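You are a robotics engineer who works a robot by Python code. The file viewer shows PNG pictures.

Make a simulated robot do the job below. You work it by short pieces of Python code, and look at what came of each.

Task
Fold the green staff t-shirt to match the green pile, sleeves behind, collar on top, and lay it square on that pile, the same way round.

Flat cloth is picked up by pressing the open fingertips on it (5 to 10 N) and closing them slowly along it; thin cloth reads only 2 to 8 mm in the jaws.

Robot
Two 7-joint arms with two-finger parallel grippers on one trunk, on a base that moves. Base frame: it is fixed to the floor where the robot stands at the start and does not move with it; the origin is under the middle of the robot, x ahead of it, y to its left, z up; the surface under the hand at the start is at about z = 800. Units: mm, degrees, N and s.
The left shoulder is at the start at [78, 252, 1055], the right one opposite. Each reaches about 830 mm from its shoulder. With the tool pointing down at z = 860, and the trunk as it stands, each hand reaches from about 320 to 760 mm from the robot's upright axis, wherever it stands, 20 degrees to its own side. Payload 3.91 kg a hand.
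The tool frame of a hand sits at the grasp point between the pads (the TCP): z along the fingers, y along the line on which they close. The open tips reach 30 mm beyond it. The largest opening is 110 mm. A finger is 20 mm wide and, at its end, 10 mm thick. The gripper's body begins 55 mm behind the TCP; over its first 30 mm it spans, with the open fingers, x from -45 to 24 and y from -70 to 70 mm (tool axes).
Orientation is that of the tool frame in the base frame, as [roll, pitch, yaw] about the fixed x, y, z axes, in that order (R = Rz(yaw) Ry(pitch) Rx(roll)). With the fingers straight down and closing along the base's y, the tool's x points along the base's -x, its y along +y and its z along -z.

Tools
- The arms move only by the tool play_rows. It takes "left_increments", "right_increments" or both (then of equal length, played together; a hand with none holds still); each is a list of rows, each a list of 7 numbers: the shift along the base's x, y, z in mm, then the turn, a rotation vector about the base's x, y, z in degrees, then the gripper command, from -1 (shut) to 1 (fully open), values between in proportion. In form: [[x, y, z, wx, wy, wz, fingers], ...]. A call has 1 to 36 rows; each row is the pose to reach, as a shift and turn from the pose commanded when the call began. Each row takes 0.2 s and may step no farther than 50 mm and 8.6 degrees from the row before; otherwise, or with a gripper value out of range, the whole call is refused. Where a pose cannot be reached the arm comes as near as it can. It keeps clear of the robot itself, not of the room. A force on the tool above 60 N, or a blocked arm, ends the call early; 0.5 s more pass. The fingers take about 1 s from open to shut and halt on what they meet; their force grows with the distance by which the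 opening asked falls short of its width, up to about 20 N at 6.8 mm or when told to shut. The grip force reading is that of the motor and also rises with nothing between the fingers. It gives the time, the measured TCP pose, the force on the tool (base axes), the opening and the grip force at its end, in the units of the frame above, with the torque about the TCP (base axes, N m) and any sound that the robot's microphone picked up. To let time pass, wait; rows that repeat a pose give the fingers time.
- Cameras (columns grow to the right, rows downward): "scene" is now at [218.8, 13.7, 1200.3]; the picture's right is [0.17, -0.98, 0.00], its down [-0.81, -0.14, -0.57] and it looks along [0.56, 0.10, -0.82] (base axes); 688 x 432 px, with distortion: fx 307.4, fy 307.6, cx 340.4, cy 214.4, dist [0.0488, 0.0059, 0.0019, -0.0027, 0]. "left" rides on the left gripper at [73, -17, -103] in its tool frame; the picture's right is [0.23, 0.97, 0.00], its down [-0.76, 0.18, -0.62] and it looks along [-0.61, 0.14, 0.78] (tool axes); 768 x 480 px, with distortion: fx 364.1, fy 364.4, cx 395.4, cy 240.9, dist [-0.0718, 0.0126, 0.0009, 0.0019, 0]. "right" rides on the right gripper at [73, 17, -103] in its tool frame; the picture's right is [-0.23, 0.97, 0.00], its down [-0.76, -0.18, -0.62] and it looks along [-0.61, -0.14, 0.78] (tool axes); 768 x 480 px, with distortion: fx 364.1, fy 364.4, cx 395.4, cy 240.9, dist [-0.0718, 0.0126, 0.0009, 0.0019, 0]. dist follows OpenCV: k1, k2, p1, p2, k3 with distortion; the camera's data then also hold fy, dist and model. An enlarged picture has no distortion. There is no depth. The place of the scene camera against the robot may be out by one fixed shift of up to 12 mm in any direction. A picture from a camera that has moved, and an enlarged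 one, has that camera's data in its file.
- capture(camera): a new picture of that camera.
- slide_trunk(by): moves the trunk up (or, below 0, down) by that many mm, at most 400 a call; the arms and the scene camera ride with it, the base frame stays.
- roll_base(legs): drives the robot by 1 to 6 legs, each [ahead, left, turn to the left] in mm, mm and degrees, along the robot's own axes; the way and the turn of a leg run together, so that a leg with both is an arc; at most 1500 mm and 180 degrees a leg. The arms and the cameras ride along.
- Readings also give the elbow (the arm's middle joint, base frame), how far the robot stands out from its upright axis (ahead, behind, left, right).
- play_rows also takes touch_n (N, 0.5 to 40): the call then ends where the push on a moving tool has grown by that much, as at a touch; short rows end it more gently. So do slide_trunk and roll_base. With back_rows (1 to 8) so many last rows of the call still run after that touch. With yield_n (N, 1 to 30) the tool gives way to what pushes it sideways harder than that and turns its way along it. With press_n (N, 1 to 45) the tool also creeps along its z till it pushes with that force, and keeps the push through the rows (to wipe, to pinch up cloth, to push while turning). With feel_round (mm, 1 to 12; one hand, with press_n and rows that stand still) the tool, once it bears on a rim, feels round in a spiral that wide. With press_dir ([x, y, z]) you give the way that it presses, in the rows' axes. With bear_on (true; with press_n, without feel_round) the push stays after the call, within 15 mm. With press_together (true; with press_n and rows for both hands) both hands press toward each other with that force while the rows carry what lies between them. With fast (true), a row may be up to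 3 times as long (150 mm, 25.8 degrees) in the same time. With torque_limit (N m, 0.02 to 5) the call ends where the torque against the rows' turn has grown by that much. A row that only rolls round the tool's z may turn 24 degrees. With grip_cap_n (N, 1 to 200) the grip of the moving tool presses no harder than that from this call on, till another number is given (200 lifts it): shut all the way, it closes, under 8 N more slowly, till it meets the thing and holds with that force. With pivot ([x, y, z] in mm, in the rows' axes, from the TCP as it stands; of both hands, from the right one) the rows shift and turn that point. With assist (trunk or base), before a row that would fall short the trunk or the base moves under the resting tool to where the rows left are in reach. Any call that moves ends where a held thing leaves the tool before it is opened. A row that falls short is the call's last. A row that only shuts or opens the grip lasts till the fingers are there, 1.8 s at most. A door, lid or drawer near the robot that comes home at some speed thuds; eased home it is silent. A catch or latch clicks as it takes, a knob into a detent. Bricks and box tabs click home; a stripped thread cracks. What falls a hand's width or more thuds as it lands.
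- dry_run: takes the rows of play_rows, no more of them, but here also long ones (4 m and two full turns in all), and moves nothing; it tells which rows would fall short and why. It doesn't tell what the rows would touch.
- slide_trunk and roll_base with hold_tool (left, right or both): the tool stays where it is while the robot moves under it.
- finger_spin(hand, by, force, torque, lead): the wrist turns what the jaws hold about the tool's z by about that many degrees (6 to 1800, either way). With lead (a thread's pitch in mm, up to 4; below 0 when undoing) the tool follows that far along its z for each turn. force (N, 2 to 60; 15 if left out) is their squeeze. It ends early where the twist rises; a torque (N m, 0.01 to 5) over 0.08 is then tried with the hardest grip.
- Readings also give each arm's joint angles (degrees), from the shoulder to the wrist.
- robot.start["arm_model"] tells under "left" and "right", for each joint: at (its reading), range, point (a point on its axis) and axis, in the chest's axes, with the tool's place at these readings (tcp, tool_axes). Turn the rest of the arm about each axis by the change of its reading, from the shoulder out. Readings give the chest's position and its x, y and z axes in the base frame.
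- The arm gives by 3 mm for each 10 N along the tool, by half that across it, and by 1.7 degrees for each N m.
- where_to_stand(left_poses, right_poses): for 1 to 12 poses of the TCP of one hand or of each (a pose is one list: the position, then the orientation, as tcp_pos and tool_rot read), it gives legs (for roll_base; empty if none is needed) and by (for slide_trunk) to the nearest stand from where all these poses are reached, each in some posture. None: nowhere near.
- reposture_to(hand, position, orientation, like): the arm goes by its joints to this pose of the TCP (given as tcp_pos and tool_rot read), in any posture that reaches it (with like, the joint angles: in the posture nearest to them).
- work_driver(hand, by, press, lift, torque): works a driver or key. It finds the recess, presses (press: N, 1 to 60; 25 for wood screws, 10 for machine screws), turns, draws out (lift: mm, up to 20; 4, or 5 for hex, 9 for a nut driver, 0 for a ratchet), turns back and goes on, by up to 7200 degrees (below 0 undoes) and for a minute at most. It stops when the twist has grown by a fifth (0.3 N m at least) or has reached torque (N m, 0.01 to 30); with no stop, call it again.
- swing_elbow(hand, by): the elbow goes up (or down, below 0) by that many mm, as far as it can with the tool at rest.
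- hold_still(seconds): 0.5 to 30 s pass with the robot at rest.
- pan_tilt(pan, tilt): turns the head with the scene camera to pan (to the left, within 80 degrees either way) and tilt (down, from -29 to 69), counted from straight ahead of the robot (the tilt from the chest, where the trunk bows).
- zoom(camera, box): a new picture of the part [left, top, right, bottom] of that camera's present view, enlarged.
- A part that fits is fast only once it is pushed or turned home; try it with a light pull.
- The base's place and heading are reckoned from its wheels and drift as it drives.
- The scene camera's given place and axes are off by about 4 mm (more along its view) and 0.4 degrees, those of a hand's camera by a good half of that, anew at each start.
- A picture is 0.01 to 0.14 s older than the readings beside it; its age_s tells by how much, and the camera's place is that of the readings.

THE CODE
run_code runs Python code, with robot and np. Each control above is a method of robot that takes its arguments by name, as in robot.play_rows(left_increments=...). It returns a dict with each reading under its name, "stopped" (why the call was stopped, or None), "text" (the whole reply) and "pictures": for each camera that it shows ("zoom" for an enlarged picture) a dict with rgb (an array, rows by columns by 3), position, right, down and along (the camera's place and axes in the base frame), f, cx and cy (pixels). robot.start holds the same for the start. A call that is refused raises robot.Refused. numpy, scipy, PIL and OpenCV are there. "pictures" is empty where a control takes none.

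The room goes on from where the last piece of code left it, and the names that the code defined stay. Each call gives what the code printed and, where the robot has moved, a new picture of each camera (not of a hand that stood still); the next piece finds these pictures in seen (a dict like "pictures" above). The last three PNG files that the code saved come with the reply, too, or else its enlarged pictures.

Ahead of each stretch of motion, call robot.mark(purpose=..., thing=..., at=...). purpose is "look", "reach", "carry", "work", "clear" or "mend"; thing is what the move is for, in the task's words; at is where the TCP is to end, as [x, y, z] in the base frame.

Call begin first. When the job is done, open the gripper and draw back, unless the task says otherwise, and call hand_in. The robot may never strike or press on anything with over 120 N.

Request:
begin()

```text
The code runs in /workdir/runs/start0.
t: 0.0
left_tcp_pos: [477.3, 341.2, 1034.7]
left_tool_rot: [-179.9, -0.4, -179.7]
left_force: [0.0, 0.0, 0.0]
left_torque: [0.0, 0.0, 0.0]
left_finger_gap: 110.0
left_gripper_force: 0.1
left_joint angles: [153.7, 60.4, -100.4, 103.5, -70.9, 102.8, -135.9]
left_elbow: [244.0, 527.0, 1148.0]
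right_tcp_pos: [350.2, -103.7, 1054.8]
right_tool_rot: [180.0, -0.1, 179.6]
right_force: [0.0, 0.0, 0.0]
right_torque: [0.0, 0.0, 0.0]
right_finger_gap: 110.0
right_gripper_force: 0.0
right_joint angles: [148.2, 32.7, -79.8, 122.0, -58.7, 97.8, -86.2]
right_elbow: [343.0, -406.9, 1187.0]
trunk travel left (down, up): [-317.0, 197.0]
robot x, y, heading: [-1.3, -1.9, -0.1]
stands out: [530.0, 310.0, 600.0, 470.0]
chest position: [61.2, 0.2, 1065.7]
chest axes: [[0.8417, 0.0, -0.54], [0.0, 1.0, 0.0], [0.54, 0.0, 0.8417]]
head pan, tilt: [10.0, 55.4]
at 0 s; pictures: scene, right, left
```

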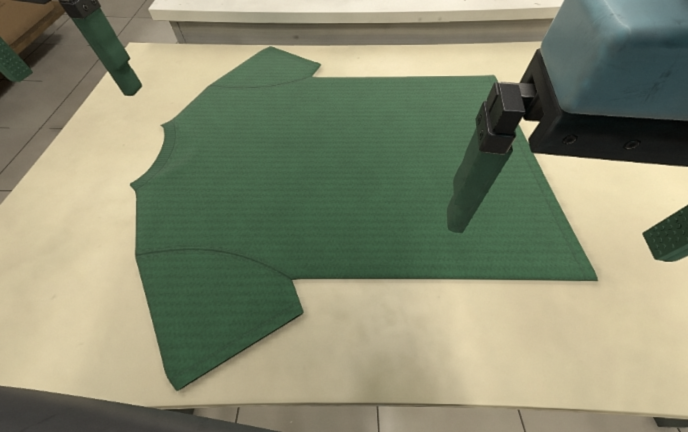

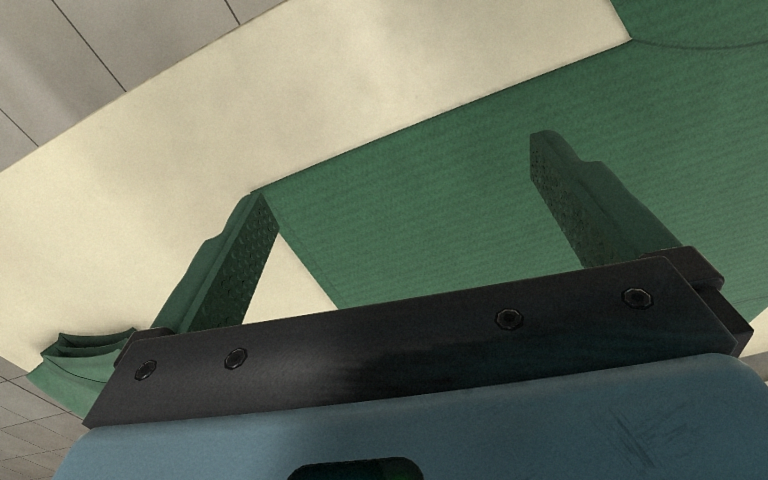

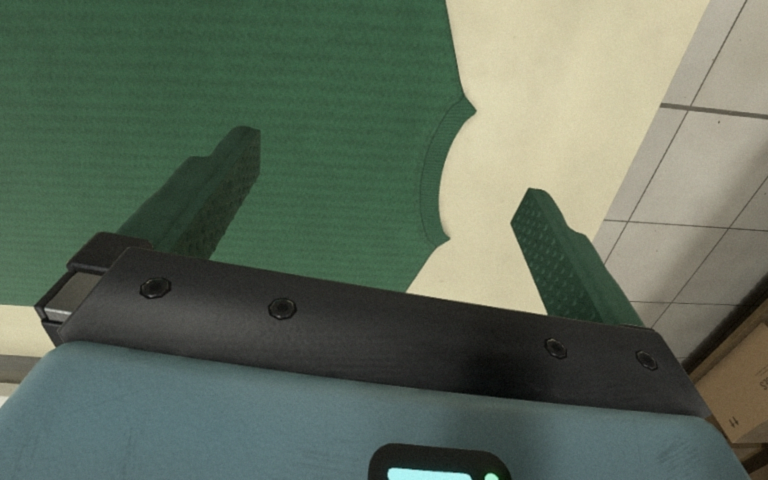

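```python
import numpy as np, cv2, json
from PIL import Image
print(robot.start.keys())
for k,v in robot.start['pictures'].items():
    print(k,{a:(b if a!='rgb' else b.shape) for a,b in v.items()})
print(robot.start['arm_model'])
S0=robot.start['pictures']
robot.mark(purpose="look",thing="green pile",at=[350,-104,1055])
r=robot.pan_tilt(pan=-45,tilt=48)
print(r['text'])
```

```text
dict_keys(['stopped', 'text', 't', 'left_tcp_pos', 'left_tool_rot', 'left_force', 'left_torque', 'left_finger_gap', 'left_gripper_force', 'left_joint angles', 'left_elbow', 'right_tcp_pos', 'right_tool_rot', 'right_force', 'right_torque', 'right_finger_gap', 'right_gripper_force', 'right_joint angles', 'right_elbow', 'trunk travel left (down, up)', 'robot x, y, heading', 'stands out', 'chest position', 'chest axes', 'head pan, tilt', 'pictures', 'arm_model'])
scene {'position': array([ 218.8,   13.7, 1200.3]), 'right': array([ 0.1734, -0.9848,  0.    ]), 'down': array([-0.8107, -0.1428, -0.5678]), 'along': array([ 0.5592,  0.0985, -0.8231]), 'f': 307.4, 'cx': 340.4, 'cy': 214.4, 'fy': 307.6, 'dist': array([ 0.0488,  0.0059,  0.0019, -0.0027,  0.    ]), 'model': 'radial', 'age_s': 0.044, 'rgb': (432, 688, 3)}
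right {'position': array([ 276.3,  -86.7, 1157. ]), 'right': array([2.335e-01, 9.723e-01, 6.000e-04]), 'down': array([ 0.7618, -0.1834,  0.6214]), 'along': array([ 0.6042, -0.1447, -0.7836]), 'f': 364.1, 'cx': 395.4, 'cy': 240.9, 'fy': 364.4, 'dist': array([-0.0718,  0.0126,  0.0009,  0.0019,  0.    ]), 'model': 'radial', 'age_s': 0.029, 'rgb': (480, 768, 3)}
left {'position': array([ 404.3,  324.9, 1138.8]), 'right': array([-0.2318,  0.9728, -0.    ]), 'down': array([0.7646, 0.1821, 0.6183]), 'along': array([ 0.6015,  0.1432, -0.786 ]), 'f': 364.1, 'cx': 395.4, 'cy': 240.9, 'fy': 364.4, 'dist': array([-0.0718,  0.0126,  0.0009,  0.0019,  0.    ]), 'model': 'radial', 'age_s': 0.033, 'rgb': (480, 768, 3)}
{'left': {'at': [153.69, 60.42, -100.42, 103.47, -70.91, 102.83, -135.92], 'range': [[-66.0, 170.0], [-23.0, 147.0], [-147.0, 147.0], [2.0, 144.0], [-164.0, 164.0], [-115.0, 115.0], [-172.0, 172.0]], 'point': [[20.0, 182.0, 0.0], [20.0, 252.0, 0.0], [41.8, 338.8, 44.2], [109.1, 526.9, 167.8], [166.0, 482.5, 241.0], [265.3, 341.6, 359.0], [294.7, 341.5, 312.5]], 'axis': [[0.0, -1.0, 0.0], [-0.8964, 0.0, 0.4433], [-0.2188, -0.8697, -0.4425], [0.8119, 0.0893, -0.577], [-0.4754, 0.6748, -0.5646], [0.5858, 0.7215, 0.3691], [-0.5345, 0.0016, 0.8451]], 'slides': [False, False, False, False, False, False, False], 'tcp': [366.8, 341.3, 198.4], 'tool_axes': [[-0.8451, -0.0046, -0.5345], [-0.003, 1.0, -0.0038], [0.5345, -0.0016, -0.8451]]}, 'right': {'at': [148.19, 32.73, -79.85, 121.99, -58.68, 97.84, -86.18], 'range': [[-66.0, 170.0], [-23.0, 147.0], [-147.0, 147.0], [2.0, 144.0], [-164.0, 164.0], [-115.0, 115.0], [-172.0, 172.0]], 'point': [[20.0, -182.0, 0.0], [20.0, -252.0, 0.0], [64.3, -306.0, 71.4], [171.5, -407.1, 254.3], [172.7, -310.5, 289.3], [146.8, -104.0, 306.8], [176.4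, -103.9, 260.5]], 'axis': [[0.0, -1.0, 0.0], [0.8498, 0.0, -0.5271], [0.4434, -0.5407, 0.7149], [-0.8867, -0.1483, 0.4379], [-0.124, 0.9887, 0.0838], [-0.8415, -0.06, -0.537], [0.5379, 0.0008, -0.843]], 'slides': [False, False, False, False, False, False, False], 'tcp': [249.0, -103.8, 146.7], 'tool_axes': [[-0.843, 0.0066, -0.5379], [0.0051, 1.0, 0.0042], [0.5379, 0.0008, -0.843]]}}
t: 1.6
left_tcp_pos: [477.3, 341.2, 1034.7]
left_tool_rot: [-179.9, -0.4, -179.7]
left_force: [0.0, 0.0, 0.0]
left_torque: [-0.01, 0.01, 0.0]
left_finger_gap: 110.0
left_gripper_force: 0.0
left_joint angles: [153.7, 60.4, -100.4, 103.5, -70.9, 102.8, -135.9]
left_elbow: [244.0, 527.0, 1148.0]
right_tcp_pos: [350.1, -103.7, 1054.8]
right_tool_rot: [180.0, -0.1, 179.6]
right_force: [0.1, -0.1, 0.0]
right_torque: [0.01, 0.01, 0.0]
right_finger_gap: 110.0
right_gripper_force: 0.1
right_joint angles: [148.2, 32.7, -79.8, 122.0, -58.7, 97.8, -86.2]
right_elbow: [343.0, -406.9, 1187.0]
trunk travel left (down, up): [-317.0, 197.0]
robot x, y, heading: [-1.2, -1.9, -0.1]
stands out: [530.0, 310.0, 600.0, 470.0]
chest position: [61.2, 0.2, 1065.7]
chest axes: [[0.8417, 0.0, -0.54], [0.0, 1.0, 0.0], [0.54, 0.0, 0.8417]]
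head pan, tilt: [-45.1, 48.1]
at 2 s; pictures: scene
```

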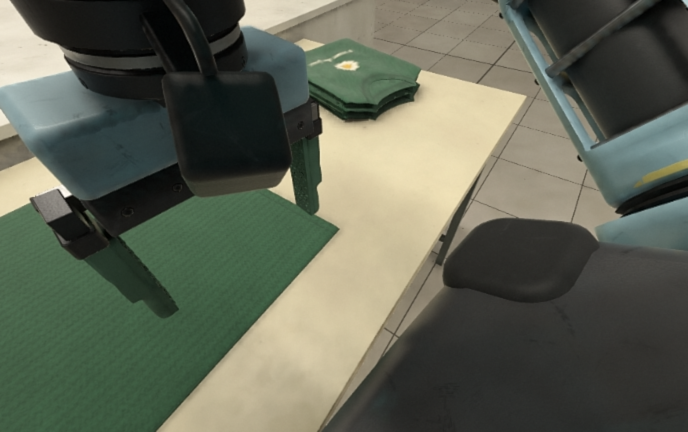

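```python
S1=seen['scene']
z=robot.zoom(camera='scene',box=[285,25,445,135])
Z1=z['pictures']['zoom']
print({a:(b if a!='rgb' else b.shape) for a,b in Z1.items()})
Image.fromarray(Z1['rgb']).save('z1.png')
def K(p): return np.array([[p['f'],0,p['cx']],[0,p.get('fy',p['f']),p['cy']],[0,0,1.]])
def D(p): return np.array(p.get('dist',np.zeros(5)),float) if p.get('dist',None) is not None else np.zeros(5)
def Rm(p):
    R=np.array([p['right'],p['down'],p['along']],float)
    u,s,vt=np.linalg.svd(R); return u@vt
def ray(p,uv):
    n=cv2.undistortPoints(np.array(uv,float).reshape(-1,1,2),K(p),D(p)).reshape(-1,2)
    return np.c_[n,np.ones(len(n))]@Rm(p)
def bp(p,uv,z=800):
    d=ray(p,uv); o=np.array(p['position'],float)
    return o+d*((z-o[2])/d[:,2])[:,None]
def proj(p,P):
    P=np.array(P,float).reshape(-1,3)
    c=(P-np.array(p['position']))@Rm(p).T
    x=c[:,0]/c[:,2]; y=c[:,1]/c[:,2]
    k1,k2,p1,p2,k3=D(p); r2=x*x+y*y
    f=1+k1*r2+k2*r2*r2
    xd=x*f+2*p1*x*y+p2*(r2+2*x*x); yd=y*f+p1*(r2+2*y*y)+2*p2*x*y
    k=K(p); uv=np.c_[k[0,0]*xd+k[0,2],k[1,1]*yd+k[1,2]]
    uv[(c[:,2]<=0)|(r2>3)]=-1e4
    return uv
def top(p,xr,yr,z=800,s=1.0,grid=50,name=None):
    xs=np.arange(xr[1],xr[0],-1/s); ys=np.arange(yr[1],yr[0],-1/s)
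    Y,X=np.meshgrid(ys,xs)
    uv=proj(p,np.c_[X.ravel(),Y.ravel(),np.full(X.size,z)]).astype(np.float32)
    im=cv2.remap(np.ascontiguousarray(p['rgb']),uv[:,0].reshape(X.shape),uv[:,1].reshape(X.shape),cv2.INTER_CUBIC)
    if grid:
        ov=im.copy()
        for x in np.arange(np.ceil(xr[0]/grid)*grid,xr[1],grid):
            r=int((xr[1]-x)*s); cv2.line(ov,(0,r),(im.shape[1],r),(255,0,0),1); cv2.putText(im,str(int(x)),(2,r-2),0,0.4,(255,0,255),1);cv2.putText(ov,str(int(x)),(2,r-2),0,0.4,(255,0,255),1)
        for y in np.arange(np.ceil(yr[0]/grid)*grid,yr[1],grid):
            c=int((yr[1]-y)*s); cv2.line(ov,(c,0),(c,im.shape[0]),(255,0,0),1); cv2.putText(im,str(int(y)),(c+2,12),0,0.4,(255,0,255),1);cv2.putText(ov,str(int(y)),(c+2,12),0,0.4,(255,0,255),1)
        im=cv2.addWeighted(im,0.7,ov,0.3,0)
    if name: Image.fromarray(im).save(name)
    return im
top(S0['scene'],(150,1000),(-500,700),name='t0.png')
top(S1,(100,1000),(-1100,100),name='t1.png')
```

```text
{'position': array([ 202.7,  -62. , 1211. ]), 'right': array([-0.7078, -0.7064,  0.    ]), 'down': array([-0.5255,  0.5266, -0.6683]), 'along': array([ 0.4721, -0.473 , -0.7439]), 'f': 1238.7, 'cx': 245.0, 'cy': 751.3, 'age_s': 0.047, 'rgb': (433, 688, 3)}
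at 2 s; pictures: z1.png, t0.png, t1.png
```

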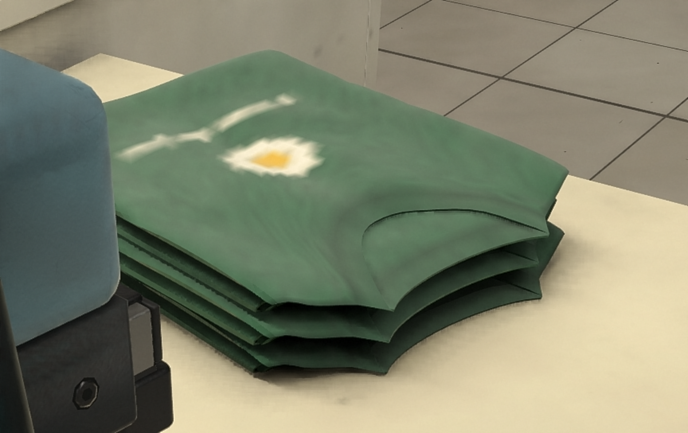

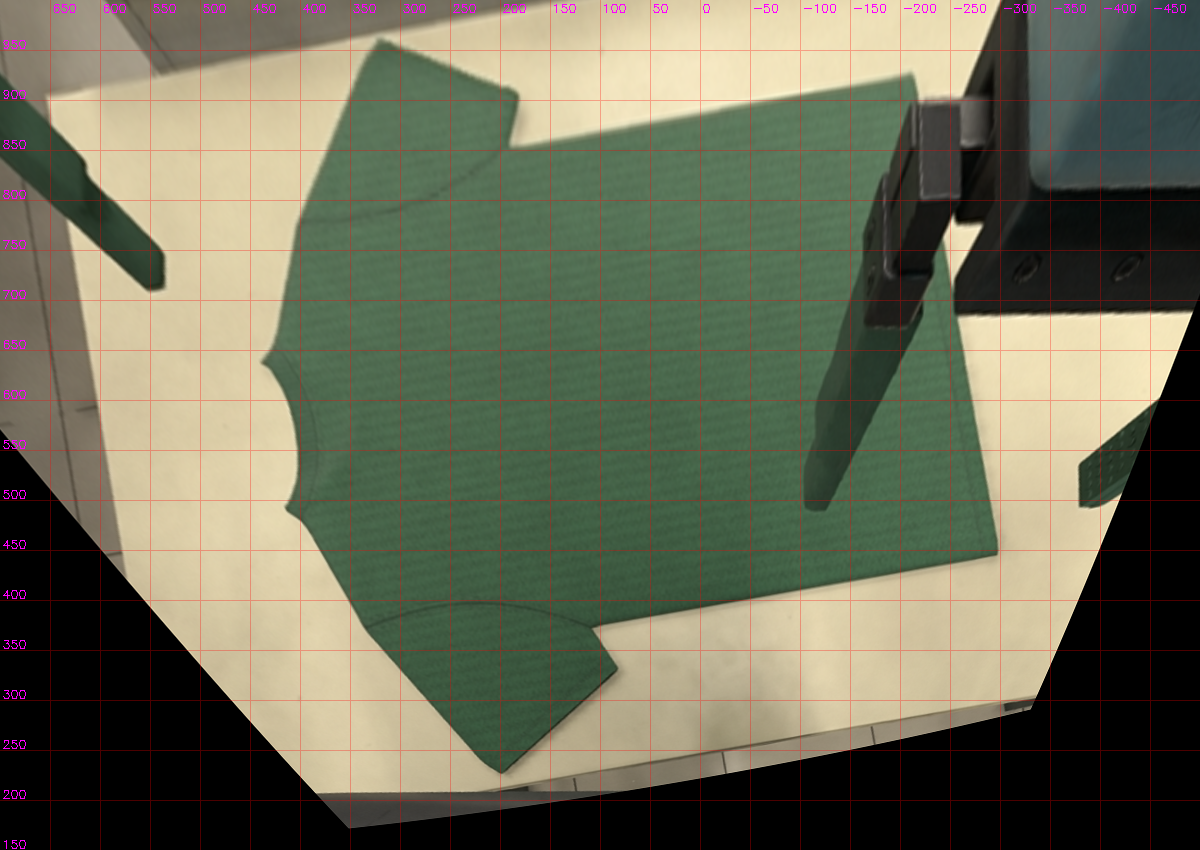

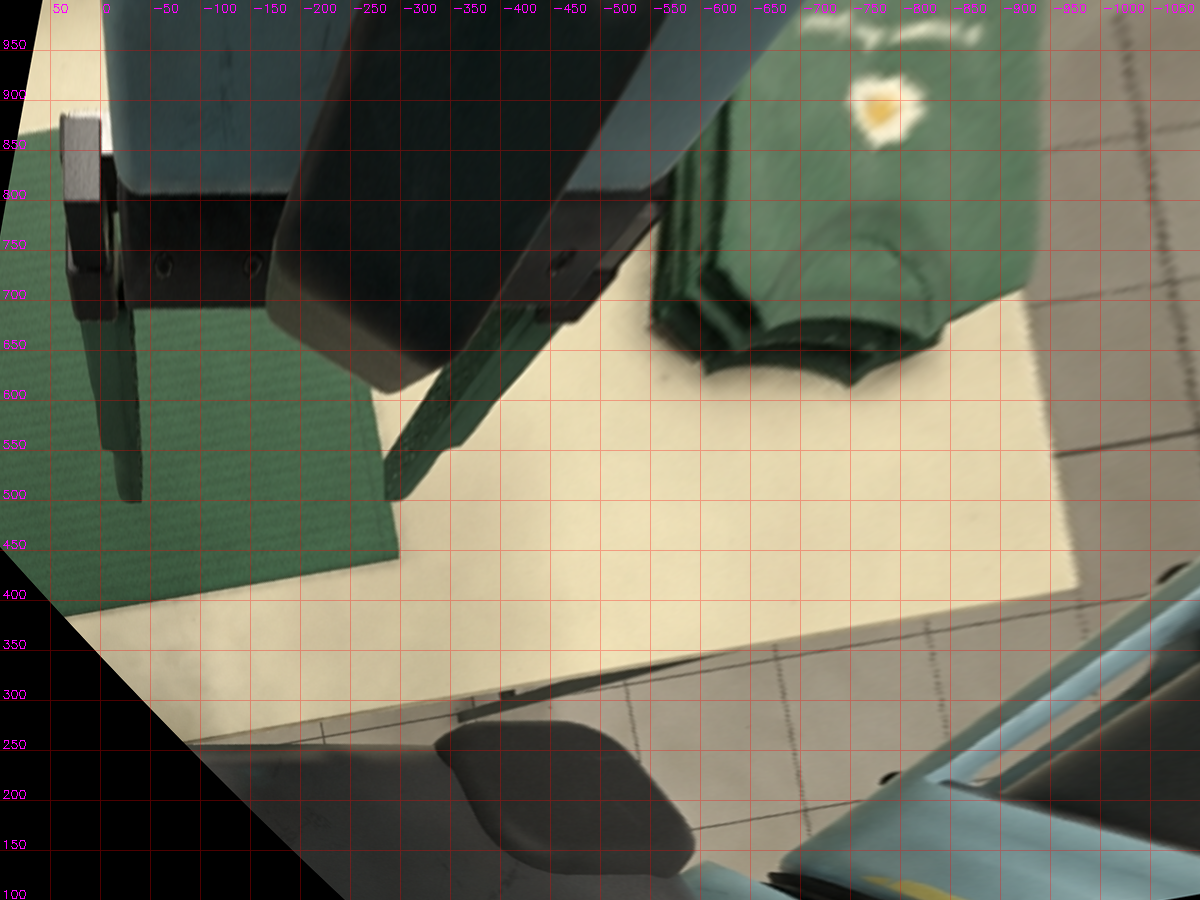

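```python
def tri(obs):
    A=np.zeros((3,3));b=np.zeros(3);L=[]
    for p,uv in obs:
        d=ray(p,[uv])[0]; d/=np.linalg.norm(d); o=np.array(p['position'],float)
        M=np.eye(3)-np.outer(d,d); A+=M; b+=M@o; L.append((M,o))
    X=np.linalg.solve(A,b)
    return X.round(1),[round(float(np.linalg.norm(M@(X-o))),1) for M,o in L]
sc=S0['scene'];rc=S0['right'];lc=S0['left']
print(tri([(sc,(598,280)),(rc,(251,191)),(S1,(339,228))]))
print(tri([(sc,(292,278)),(rc,(632,39))]))
print(tri([(sc,(130,185)),(lc,(477,110))]))
print(tri([(sc,(162,125)),(lc,(451,239))]))
z=robot.zoom(camera='right',box=[10,300,170,430]);Z2=z['pictures']['zoom'];Image.fromarray(Z2['rgb']).save('z2.png')
z=robot.zoom(camera='left',box=[380,70,540,270]);Z3=z['pictures']['zoom'];Image.fromarray(Z3['rgb']).save('z3.png')
z=robot.zoom(camera='scene',box=[310,70,425,135]);Z4=z['pictures']['zoom'];Image.fromarray(Z4['rgb']).save('z4.png')
```

```text
(array([ 444.1, -298.1,  799.4]), [2.3, 1.8, 1.7])
(array([376.6, 110. , 795.7]), [0.5, 0.5])
(array([499.7, 429.1, 783.7]), [0.4, 0.4])
(array([659.9, 457.6, 779.2]), [0.4, 0.4])
at 2 s; pictures: z2.png, z3.png, z4.png
```

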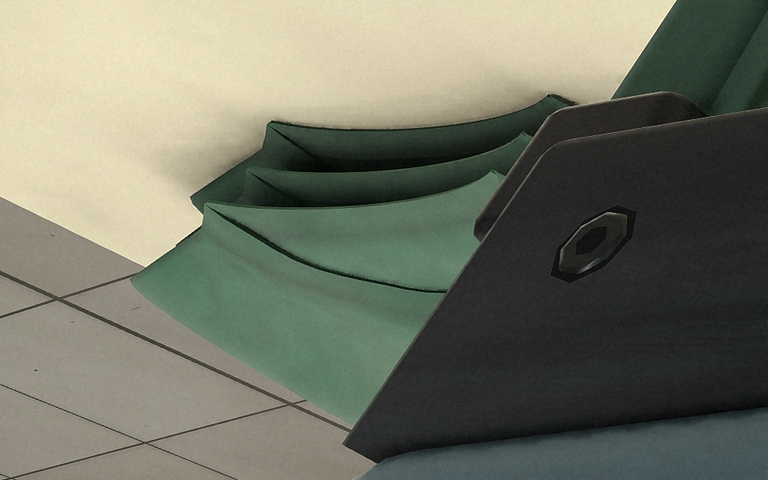

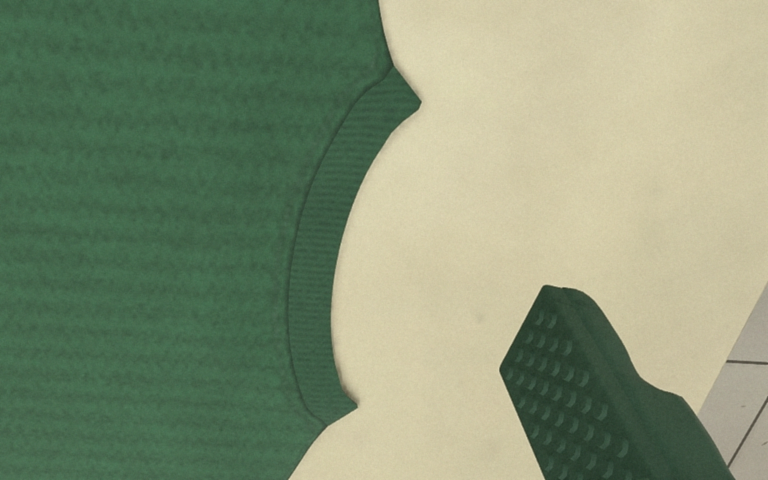

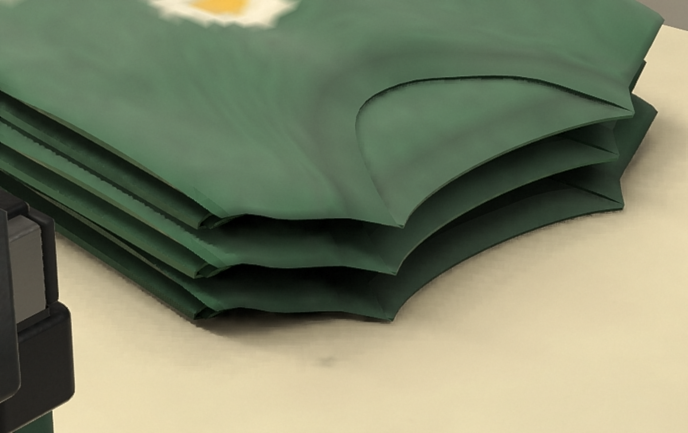

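```python
pts={'tipL':(392,311),'tipR':(548,234),'shL':(265,305),'shR':(568,172),'farR':(270,50),'edgeL':(118,213),'farEdge':(105,104)}
for zz in (840,850,860,870):
    P=bp(Z1,list(pts.values()),zz)
    print(zz,{k:p[:2].round().tolist() for k,p in zip(pts,P)},np.linalg.norm(P[0]-P[1]).round(),np.linalg.norm(P[2]-P[3]).round())
pb={'tipL':(385,374),'tipR':(541,298),'shL':(254,373),'shR':(564,235)}
for zz in (800,810):
    P=bp(Z1,list(pb.values()),zz)
    print(zz,{k:p[:2].round().tolist() for k,p in zip(pb,P)},np.linalg.norm(P[0]-P[1]).round(),np.linalg.norm(P[2]-P[3]).round())
print('tipR',tri([(Z1,(548,234)),(Z2,(206,204))]))
print('tipL',tri([(Z1,(392,311)),(Z2,(494,170))]))
print('shR',tri([(Z1,(568,172)),(Z2,(131,279))]))
print('b tipR',tri([(Z1,(541,298)),(Z2,(271,122))]))
print('b tipL',tri([(Z1,(385,374)),(Z2,(550,95))]))
top(Z1,(500,1050),(-950,-450),z=855,s=1.6,name='t1.png');
```

```text
840 {'tipL': [624.0, -607.0], 'tipR': [616.0, -753.0], 'shL': [682.0, -559.0], 'shR': [661.0, -839.0], 'farR': [969.0, -859.0], 'edgeL': [835.0, -577.0], 'farEdge': [980.0, -690.0]} 146.0 281.0
850 {'tipL': [613.0, -592.0], 'tipR': [605.0, -734.0], 'shL': [669.0, -546.0], 'shR': [649.0, -818.0], 'farR': [949.0, -838.0], 'edgeL': [818.0, -563.0], 'farEdge': [959.0, -673.0]} 142.0 273.0
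860 {'tipL': [601.0, -578.0], 'tipR': [594.0, -716.0], 'shL': [656.0, -532.0], 'shR': [637.0, -797.0], 'farR': [928.0, -816.0], 'edgeL': [801.0, -549.0], 'farEdge': [938.0, -656.0]} 138.0 266.0
870 {'tipL': [590.0, -563.0], 'tipR': [583.0, -697.0], 'shL': [643.0, -519.0], 'shR': [624.0, -776.0], 'farR': [907.0, -795.0], 'edgeL': [784.0, -535.0], 'farEdge': [917.0, -639.0]} 134.0 258.0
800 {'tipL': [623.0, -604.0], 'tipR': [610.0, -749.0], 'shL': [680.0, -548.0], 'shR': [652.0, -834.0]} 145.0 287.0
810 {'tipL': [612.0, -591.0], 'tipR': [600.0, -732.0], 'shL': [669.0, -537.0], 'shR': [641.0, -815.0]} 141.0 280.0
tipR (array([ 595.7, -717.9,  859.3]), [0.5, 0.5])
tipL (array([ 608.3, -586.5,  854.7]), [0.7, 0.7])
shR (array([ 617.9, -765.1,  875.5]), [0.3, 0.3])
b tipR (array([ 592. , -717.5,  819.3]), [0.6, 0.6])
b tipL (array([ 607. , -583.7,  816.7]), [1.0, 1.0])
at 2 s; pictures: t1.png
```

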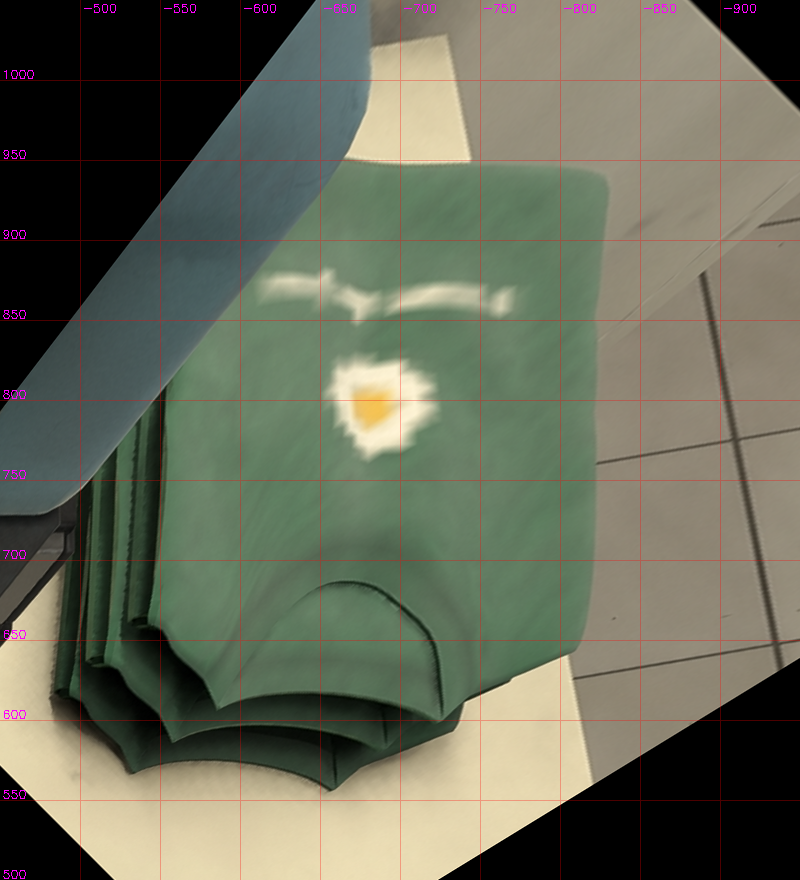

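```python
from scipy.spatial.transform import Rotation as Ro
TH=np.radians(10.0)
U=np.array([np.cos(TH),np.sin(TH),0]);V=np.array([-np.sin(TH),np.cos(TH),0]);Zv=np.array([0,0,1.])
def W(u,v,z): return u*U+v*V+z*Zv
def uv_(P): P=np.array(P,float); return np.stack([P[...,:2]@U[:2],P[...,:2]@V[:2]],-1)
def Rdown(yaw): return Ro.from_euler('xyz',[180,0,yaw],degrees=True)
def eul(R): return R.as_euler('xyz',degrees=True).round(2).tolist()
def tilt(R,axis,deg): return Ro.from_rotvec(np.array(axis)*np.radians(deg))*R
pix={'hemN':(598,280),'pitN':(292,278),'slvLoN':(303,313),'slvTipN':(177,390),'shN':(136,255),'tipN':(130,185),'tipF':(162,125),'shF':(209,86),'slvTipF':(271,47),'slvLoF':(321,64),'pitF':(311,77),'hemF':(495,75),'tabFL':(129,42),'tabN1':(200,405),'tabN2':(680,412)}
for k,p in zip(pix,bp(sc,list(pix.values()),800)): print(k,uv_(p).round())
def pose(P,R): return list(np.round(P,1))+eul(R)
for name,L,Rr in [
 ('near',[pose(W(280,140,830),Rdown(100)),pose(W(700,140,840),Rdown(100))],[pose(W(400,-350,830),Rdown(-80)),pose(W(580,-350,840),Rdown(-80))]),
 ('far',[pose(W(980,140,830),Rdown(100))],[pose(W(860,-350,830),Rdown(-80))]),
 ('far2',[pose(W(900,180,830),Rdown(100))],[pose(W(860,-350,830),Rdown(-80))]),
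 ('fartilt',[pose(W(960,140,822),tilt(Rdown(190),V,-45))],[pose(W(840,-350,822),tilt(Rdown(190),V,-45))]),
 ]:
    r=robot.where_to_stand(left_poses=L,right_poses=Rr); print(name,r['text'])
```

```text
hemN [ 388. -371.]
pitN [388.  42.]
slvLoN [340.  24.]
slvTipN [258. 156.]
shN [425. 264.]
tipN [553. 322.]
tipF [704. 318.]
shF [832. 260.]
slvTipF [997. 146.]
slvLoF [924.  20.]
pitF [871.  41.]
hemF [ 874. -372.]
tabFL [1003.  486.]
tabN1 [244. 127.]
tabN2 [ 245. -379.]
near legs: [[225.0, -300.0, 0.0]]
by: 100.0
far legs: None
by: None
far2 legs: None
by: None
fartilt legs: [[225.0, 0.0, 0.0]]
by: 100.0
at 2 s; pictures: scene
```

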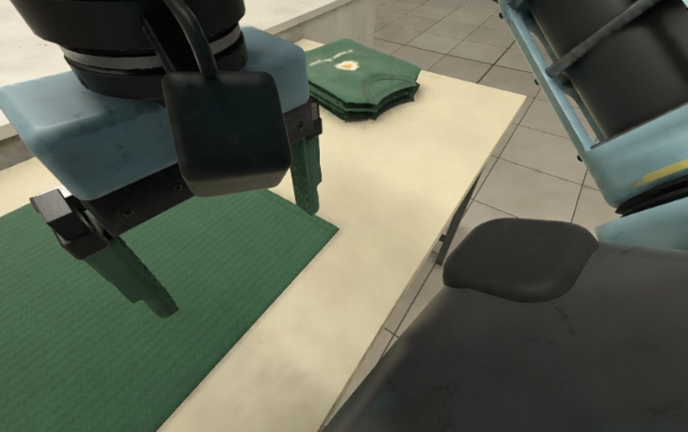

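```python
for u in (700,750,800,830,860,890,920):
    r=robot.where_to_stand(right_poses=[pose(W(u,-350,830),Rdown(-80))]); r2=robot.where_to_stand(left_poses=[pose(W(u,150,830),Rdown(100))]); print(u,r['text'].replace('\n',' '),'|',r2['text'].replace('\n',' '))
for y in (900,1200,1600):
    r=robot.where_to_stand(left_poses=[pose([300,y,830],Rdown(180))]); print(y,r['text'].replace('\n',' '))
r=robot.where_to_stand(left_poses=[pose([-900,250,830],Rdown(180))]); print(r['text'].replace('\n',' '))
```

```text
700 legs: [[150.0, 0.0, 0.0]] by: 0.0 | legs: [[75.0, 0.0, 0.0]] by: 0.0
750 legs: [[150.0, 0.0, 0.0], [0.0, 0.0, 15.0]] by: 0.0 | legs: [[150.0, 0.0, 0.0]] by: 0.0
800 legs: [[150.0, -75.0, 0.0], [0.0, 0.0, 30.0]] by: 0.0 | legs: [[225.0, 0.0, 0.0]] by: 100.0
830 legs: [[225.0, 0.0, 0.0], [0.0, 0.0, 30.0]] by: 100.0 | legs: [[225.0, 0.0, 0.0], [0.0, 0.0, -15.0]] by: 100.0
860 legs: [[225.0, 0.0, 0.0], [0.0, 0.0, 30.0]] by: 100.0 | legs: [[225.0, 0.0, 0.0], [0.0, 0.0, -15.0]] by: 100.0
890 legs: [[225.0, 0.0, 0.0], [0.0, 0.0, 30.0]] by: 100.0 | legs: [[225.0, 75.0, 0.0], [0.0, 0.0, -15.0]] by: 100.0
920 legs: [[225.0, 0.0, 0.0], [0.0, 0.0, 30.0]] by: 100.0 | legs: [[225.0, -75.0, 0.0], [0.0, 0.0, -30.0]] by: 100.0
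900 legs: [[150.0, 150.0, 0.0]] by: 0.0
1200 legs: [[-150.0, 600.0, 0.0]] by: 0.0
1600 legs: [[0.0, 900.0, 0.0]] by: 0.0
legs: [[-525.0, 0.0, 0.0]] by: 0.0
at 2 s; pictures: scene
```

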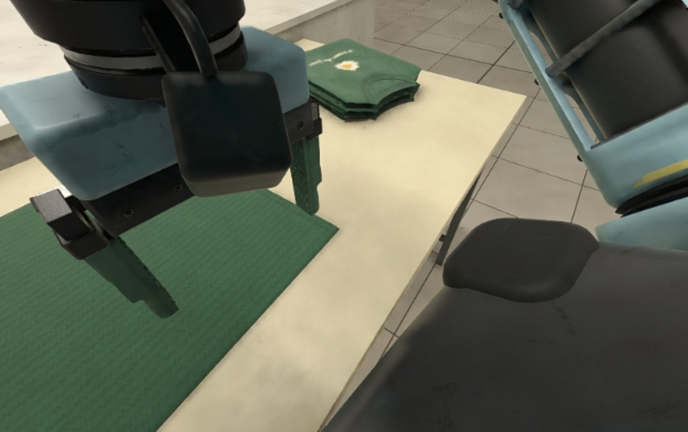

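```python
last=robot.start
def cur(r,h): return np.array(r[h+'_tcp_pos'],float),Ro.from_euler('xyz',r[h+'_tool_rot'],degrees=True)
def row(P0,R0,P,R,g): return list(np.round(np.array(P)-P0,2))+list(np.round((R*R0.inv()).as_rotvec(degrees=True),3))+[float(g)]
def dry(h,poses,r=None):
    P0,R0=cur(r or last,h)
    rows=[row(P0,R0,P,R,0) for P,R in poses]
    return robot.dry_run(**{h+'_increments':rows})['text']
for h,y in (('left',250),('right',-250)):
    for yaw in (90,-90,180):
        print(h,yaw,dry(h,[([x,y,830],Rdown(yaw)) for x in (450,550,600,650,680,700,720)]))
        print('   near',dry(h,[([x,y,830],Rdown(yaw)) for x in (450,350,320,290,260,230)]))
```

```text
left 90 left hand would fall short: row 1, 2, 3, 4, 5, 6, 7 (row 1: joint 7 at its end (1 is at the shoulder); short by 102.0 mm and 41.0 degrees; another posture of the arm reaches the last pose; with assist the robot looks for a place from which the rows are in reach)
   near left hand would fall short: row 1, 2, 3, 4, 5, 6 (row 1: joint 7 at its end (1 is at the shoulder); short by 102.0 mm and 41.0 degrees; the last pose is in reach with the trunk moved by 150.0 mm; with assist the robot looks for a place from which the rows are in reach)
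left -90 every row is in reach
   near left hand would fall short: row 3, 4, 5, 6 (row 3: joint 4 at its end (1 is at the shoulder); short by 12.0 mm and 0.0 degrees; the last pose is in reach with the trunk moved by 150.0 mm; with assist the robot looks for a place from which the rows are in reach)
left 180 every row is in reach
   near left hand would fall short: row 3, 4, 5, 6 (row 3: joint 4 at its end (1 is at the shoulder); short by 12.0 mm and 0.0 degrees; the last pose is in reach with the trunk moved by 150.0 mm; with assist the robot looks for a place from which the rows are in reach)
right 90 every row is in reach
   near right hand would fall short: row 3, 4, 5, 6 (row 3: joint 4 at its end (1 is at the shoulder); short by 12.0 mm and 0.0 degrees; the last pose is in reach with the trunk moved by 150.0 mm; with assist the robot looks for a place from which the rows are in reach)
right -90 right hand would fall short: row 1, 2, 3, 4, 5, 6, 7 (row 1: joint 7 at its end (1 is at the shoulder); short by 76.0 mm and 24.0 degrees; another posture of the arm reaches the last pose; with assist the robot looks for a place from which the rows are in reach)
   near right hand would fall short: row 1, 2, 3, 4, 5, 6 (row 1: joint 7 at its end (1 is at the shoulder); short by 76.0 mm and 24.0 degrees; the last pose is in reach with the trunk moved by 150.0 mm; with assist the robot looks for a place from which the rows are in reach)
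right 180 every row is in reach
   near right hand would fall short: row 3, 4, 5, 6 (row 3: joint 4 at its end (1 is at the shoulder); short by 12.0 mm and 0.0 degrees; the last pose is in reach with the trunk moved by 150.0 mm; with assist the robot looks for a place from which the rows are in reach)
at 2 s; pictures: scene
```

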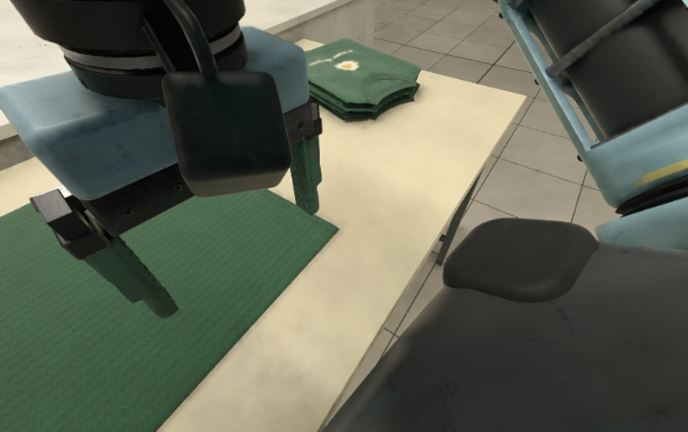

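```python
RL=Rdown(-80);RR=Rdown(100)
def ws(L=None,R=None):
    k={}
    if L: k['left_poses']=[pose(*a) for a in L]
    if R: k['right_poses']=[pose(*a) for a in R]
    return robot.where_to_stand(**k)['text'].replace('\n',' ')
for u in (700,750,800,830,860,890,920,950,980):
    print(u,ws(R=[(W(u,-350,830),RR)]),'|',ws(L=[(W(u,150,830),RL)]),'|',ws([(W(u,170,830),RL)],[(W(min(u,855),-350,830),RR)]))
for h,y in (('left',250),('right',-250)):
    print(dry(h,[([x,y,830],Rdown(-90 if h=='left' else 90)) for x in (450,700,730,750,770,800)]))
    print(dry(h,[([x,y,830],Rdown(-90 if h=='left' else 90)) for x in (450,700,730,750)]))
    print(dry(h,[([x,y,830],Rdown(-90 if h=='left' else 90)) for x in (450,700,730,750,900)]))
```

```text
700 legs: [[150.0, 0.0, 0.0]] by: 0.0 | legs: [[75.0, 0.0, 0.0]] by: 0.0 | legs: [[150.0, 0.0, 0.0]] by: 0.0
750 legs: [[150.0, 0.0, 0.0], [0.0, 0.0, 15.0]] by: 0.0 | legs: [[150.0, 0.0, 0.0]] by: 0.0 | legs: [[225.0, 0.0, 0.0], [0.0, 0.0, 15.0]] by: 100.0
800 legs: [[150.0, -75.0, 0.0], [0.0, 0.0, 30.0]] by: 0.0 | legs: [[225.0, 0.0, 0.0]] by: 100.0 | legs: [[225.0, 0.0, 0.0], [0.0, 0.0, 15.0]] by: 100.0
830 legs: [[225.0, 0.0, 0.0], [0.0, 0.0, 30.0]] by: 100.0 | legs: [[225.0, 0.0, 0.0], [0.0, 0.0, -15.0]] by: 100.0 | legs: [[225.0, 75.0, 0.0]] by: 100.0
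860 legs: [[225.0, 0.0, 0.0], [0.0, 0.0, 30.0]] by: 100.0 | legs: [[225.0, 0.0, 0.0], [0.0, 0.0, -15.0]] by: 100.0 | legs: None by: None
890 legs: [[225.0, 0.0, 0.0], [0.0, 0.0, 30.0]] by: 100.0 | legs: [[225.0, 75.0, 0.0], [0.0, 0.0, -15.0]] by: 100.0 | legs: None by: None
920 legs: [[225.0, 0.0, 0.0], [0.0, 0.0, 30.0]] by: 100.0 | legs: [[225.0, -75.0, 0.0], [0.0, 0.0, -30.0]] by: 100.0 | legs: None by: None
950 legs: [[225.0, 0.0, 0.0], [0.0, 0.0, 30.0]] by: 100.0 | legs: [[225.0, -75.0, 0.0], [0.0, 0.0, -30.0]] by: 100.0 | legs: None by: None
980 legs: [[225.0, -300.0, 0.0], [0.0, 0.0, 60.0]] by: 100.0 | legs: [[225.0, -75.0, 0.0], [0.0, 0.0, -30.0]] by: 100.0 | legs: None by: None
left hand would fall short: row 3, 4, 5, 6 (row 3: the arm is stretched; short by 10.0 mm and 0.0 degrees; no clear posture reaches the last pose from here; it does with the base 200.0 mm ahead and 0.0 to the left; with assist the robot looks for a place from which the rows are in reach)
left hand would fall short: row 3, 4 (row 3: the arm is stretched; short by 10.0 mm and 0.0 degrees; no clear posture reaches the last pose from here; it does with the base 100.0 mm ahead and 0.0 to the left; it does with the tool turned by [0.0, -30.0, 0.0] degrees about the base axes; with assist the robot looks for a place from which the rows are in reach)
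left hand would fall short: row 3, 4, 5 (row 3: the arm is stretched; short by 10.0 mm and 0.0 degrees; no clear posture reaches the last pose from here; it does with the base 300.0 mm ahead and 0.0 to the left; with assist the robot looks for a place from which the rows are in reach)
right hand would fall short: row 3, 4, 5, 6 (row 3: the arm is stretched; short by 10.0 mm and 0.0 degrees; no clear posture reaches the last pose from here; it does with the base 200.0 mm ahead and 0.0 to the left; with assist the robot looks for a place from which the rows are in reach)
right hand would fall short: row 3, 4 (row 3: the arm is stretched; short by 10.0 mm and 0.0 degrees; no clear posture reaches the last pose from here; it does with the base 100.0 mm ahead and 0.0 to the left; it does with the tool turned by [0.0, -30.0, 0.0] degrees about the base axes; with assist the robot looks for a place from which the rows are in reach)
right hand would fall short: row 3, 4, 5 (row 3: the arm is stretched; short by 10.0 mm and 0.0 degrees; no clear posture reaches the last pose from here; it does with the base 300.0 mm ahead and 0.0 to the left; with assist the robot looks for a place from which the rows are in reach)
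at 2 s; pictures: scene
```

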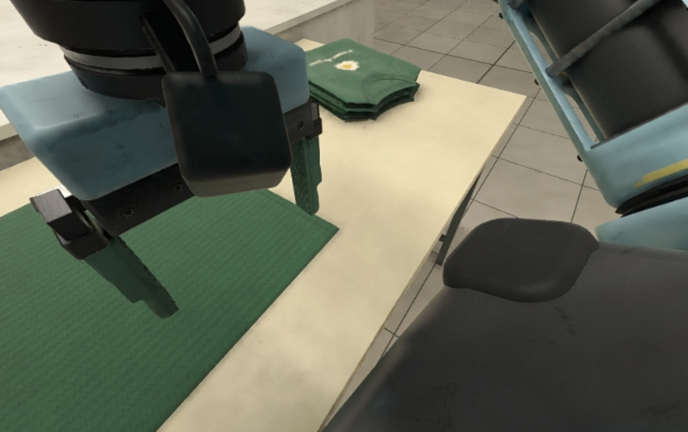

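```python
import re
res={}
for y in range(-600,400,75):
    for x in (675,750,825,900):
        for tl in (0,):
            t=ws([([x-30,y+250,830],Rdown(-90))],[([x-30,y-250,830],Rdown(90))])
            m=re.match(r'legs: (.*) by: (.*)',t); legs=eval(m.group(1)); by=eval(m.group(2))
            if legs:
                a=np.sum(legs,0); key=(a[2],by); u=a[0]*U[0]+a[1]*U[1]
                res.setdefault(key,set()).add((round(u),a[0],a[1]))
for k in res: print(k,sorted(res[k])[-4:])
```

```text
(np.float64(0.0), 0.0) [(156, np.float64(225.0), np.float64(-375.0)), (161, np.float64(150.0), np.float64(75.0)), (169, np.float64(225.0), np.float64(-300.0)), (174, np.float64(150.0), np.float64(150.0))]
(np.float64(0.0), 100.0) [(243, np.float64(300.0), np.float64(-300.0)), (248, np.float64(225.0), np.float64(150.0)), (256, np.float64(300.0), np.float64(-225.0)), (573, np.float64(450.0), np.float64(750.0))]
(np.float64(-30.0), 100.0) [(721, np.float64(600.0), np.float64(750.0))]
at 2 s; pictures: scene
```

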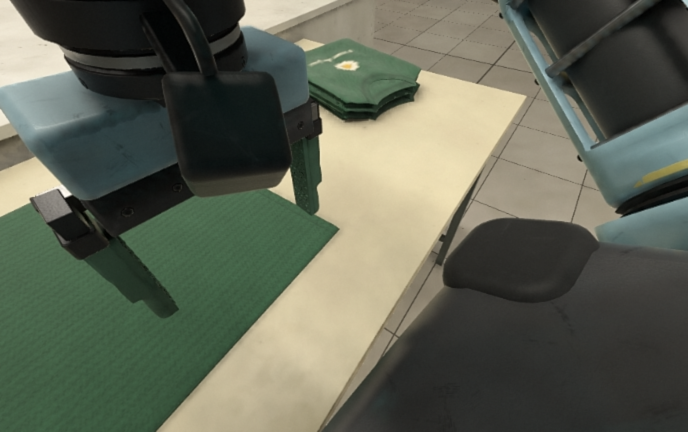

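```python
robot.mark(purpose="reach",thing="green staff t-shirt, near sleeve and hem corner",at=[255,210,830])
r=robot.slide_trunk(by=100,hold_tool='both'); print(r['text'])
r=robot.pan_tilt(pan=6,tilt=62); last=r; print(r['text'])
```

```text
t: 3.9
left_tcp_pos: [477.0, 341.2, 1034.1]
left_tool_rot: [-179.8, -0.5, -179.8]
left_force: [0.0, -0.1, -0.1]
left_torque: [0.02, 0.0, -0.02]
left_finger_gap: 110.0
left_gripper_force: 0.0
left_joint angles: [139.6, 60.9, -109.4, 105.8, -77.7, 89.3, -136.9]
left_elbow: [233.1, 528.8, 1223.1]
right_tcp_pos: [350.2, -103.3, 1054.9]
right_tool_rot: [179.9, -0.2, 179.7]
right_force: [0.0, 0.0, 0.0]
right_torque: [0.01, 0.0, 0.0]
right_finger_gap: 110.0
right_gripper_force: 0.1
right_joint angles: [133.0, 33.8, -90.7, 127.2, -72.3, 88.3, -86.7]
right_elbow: [339.2, -412.1, 1244.0]
trunk travel left (down, up): [-417.0, 97.0]
robot x, y, heading: [-1.2, -1.9, -0.1]
stands out: [530.0, 280.0, 600.0, 470.0]
chest position: [41.4, -0.2, 1163.0]
chest axes: [[0.9057, 0.0, -0.4238], [0.0, 1.0, 0.0], [0.4238, 0.0, 0.9057]]
head pan, tilt: [-45.1, 48.1]
t: 5.5
left_tcp_pos: [476.8, 341.4, 1034.7]
left_tool_rot: [-179.8, -0.4, -179.7]
left_force: [0.1, 0.1, -0.1]
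left_torque: [0.0, 0.01, -0.01]
left_finger_gap: 110.0
left_gripper_force: 0.2
left_joint angles: [139.7, 60.9, -109.3, 105.8, -77.7, 89.3, -136.9]
left_elbow: [233.1, 528.8, 1223.1]
right_tcp_pos: [350.2, -103.3, 1054.5]
right_tool_rot: [179.9, -0.2, 179.7]
right_force: [0.0, 0.0, 0.0]
right_torque: [0.0, 0.0, 0.0]
right_finger_gap: 110.0
right_gripper_force: 0.1
right_joint angles: [133.0, 33.8, -90.7, 127.2, -72.4, 88.3, -86.7]
right_elbow: [339.2, -412.1, 1244.0]
trunk travel left (down, up): [-417.0, 97.0]
robot x, y, heading: [-1.3, -1.9, -0.1]
stands out: [530.0, 280.0, 600.0, 470.0]
chest position: [41.3, -0.2, 1163.0]
chest axes: [[0.9058, 0.0, -0.4238], [0.0, 1.0, 0.0], [0.4238, 0.0, 0.9058]]
head pan, tilt: [6.0, 62.0]
at 5 s; pictures: scene
```

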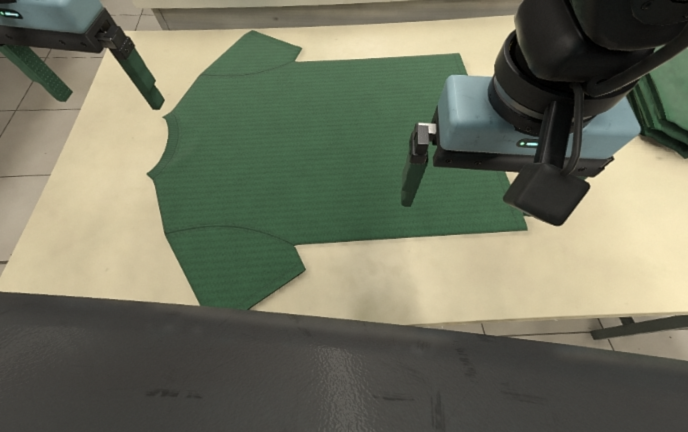

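```python
S2=seen['scene']
def tipcorners(r,h):
    P,R=cur(r,h); g=r[h+'_finger_gap']/2
    return {s:np.array([P+R.apply([x,s*y,30]) for x,y in ((-10,g),(10,g),(10,g+10),(-10,g+10))]) for s in (1,-1)}
def crop_overlay(p,pts,half=24,sc_=8):
    uv=proj(p,pts); c=uv.mean(0).astype(int)
    im=cv2.copyMakeBorder(p['rgb'],half,half,half,half,cv2.BORDER_CONSTANT)
    if not(0<=c[0]<p['rgb'].shape[1] and 0<=c[1]<p['rgb'].shape[0]): return np.zeros((2*half*sc_,2*half*sc_,3),np.uint8)
    cr=cv2.resize(im[c[1]:c[1]+2*half,c[0]:c[0]+2*half],None,fx=sc_,fy=sc_,interpolation=cv2.INTER_CUBIC)
    q=((uv-c+half+0.5)*sc_).astype(np.int32); cv2.polylines(cr,[q],True,(255,0,0),1); return cr
ims=[]
for p,rr in ((S2,last),(sc,robot.start)):
    rowi=[]
    for h,s in (('left',1),('left',-1),('right',1)):
        rowi.append(crop_overlay(p,tipcorners(rr,h)[s]))
    ims.append(np.hstack(rowi))
Image.fromarray(np.vstack(ims)).save('c.png')
pix2={'hemN':(527,230),'pitN':(295,245),'slvLoN':(305,269),'shN':(165,234),'tipN':(147,174),'tipF':(163,117),'slvTipF':(253,31),'slvLoF':(302,48),'pitF':(295,62),'hemF':(459,54)}
for k,p in zip(pix2,bp(S2,list(pix2.values()),800)): print(k,uv_(p).round(),tri([(S2,pix2[k]),(sc,pix[k])]))
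print(dry('left',[(W(320,170,950),RL),(W(300,165,900),RL),(W(300,165,828),RL)]))
print(dry('right',[(W(405,-350,900),RR),(W(405,-350,828),RR)]))
```

```text
hemN [ 385. -368.] (array([ 439.1, -289.4,  810.6]), [1.0, 1.0])
pitN [385.  41.] (array([361.3, 101.4, 830. ]), [1.3, 1.3])
slvLoN [340.  24.] (array([333.7,  84.2, 790. ]), [0.4, 0.4])
shN [422. 265.] (array([374.5, 340.9, 791.2]), [1.1, 1.1])
tipN [554. 323.] (array([494.9, 421.6, 791.1]), [0.2, 0.2])
tipF [703. 321.] (array([647.5, 447.2, 789.3]), [1.2, 1.2])
slvTipF [996. 147.] (array([956.2, 317.4, 799.8]), [0.4, 0.4])
slvLoF [922.  21.] (array([893.3, 177.8, 807.4]), [0.3, 0.3])
pitF [869.  39.] (array([837. , 187.1, 808.9]), [1.0, 1.0])
hemF [ 869. -368.] (array([ 886.5, -202.1,  822.2]), [0.1, 0.1])
left hand would fall short: row 1, 2, 3 (row 1: joint 4 at its end (1 is at the shoulder); short by 35.0 mm and 14.0 degrees; the last pose is in reach with the trunk moved by 50.0 mm; with assist the robot looks for a place from which the rows are in reach)
every row is in reach
at 5 s; pictures: scene, c.png
```

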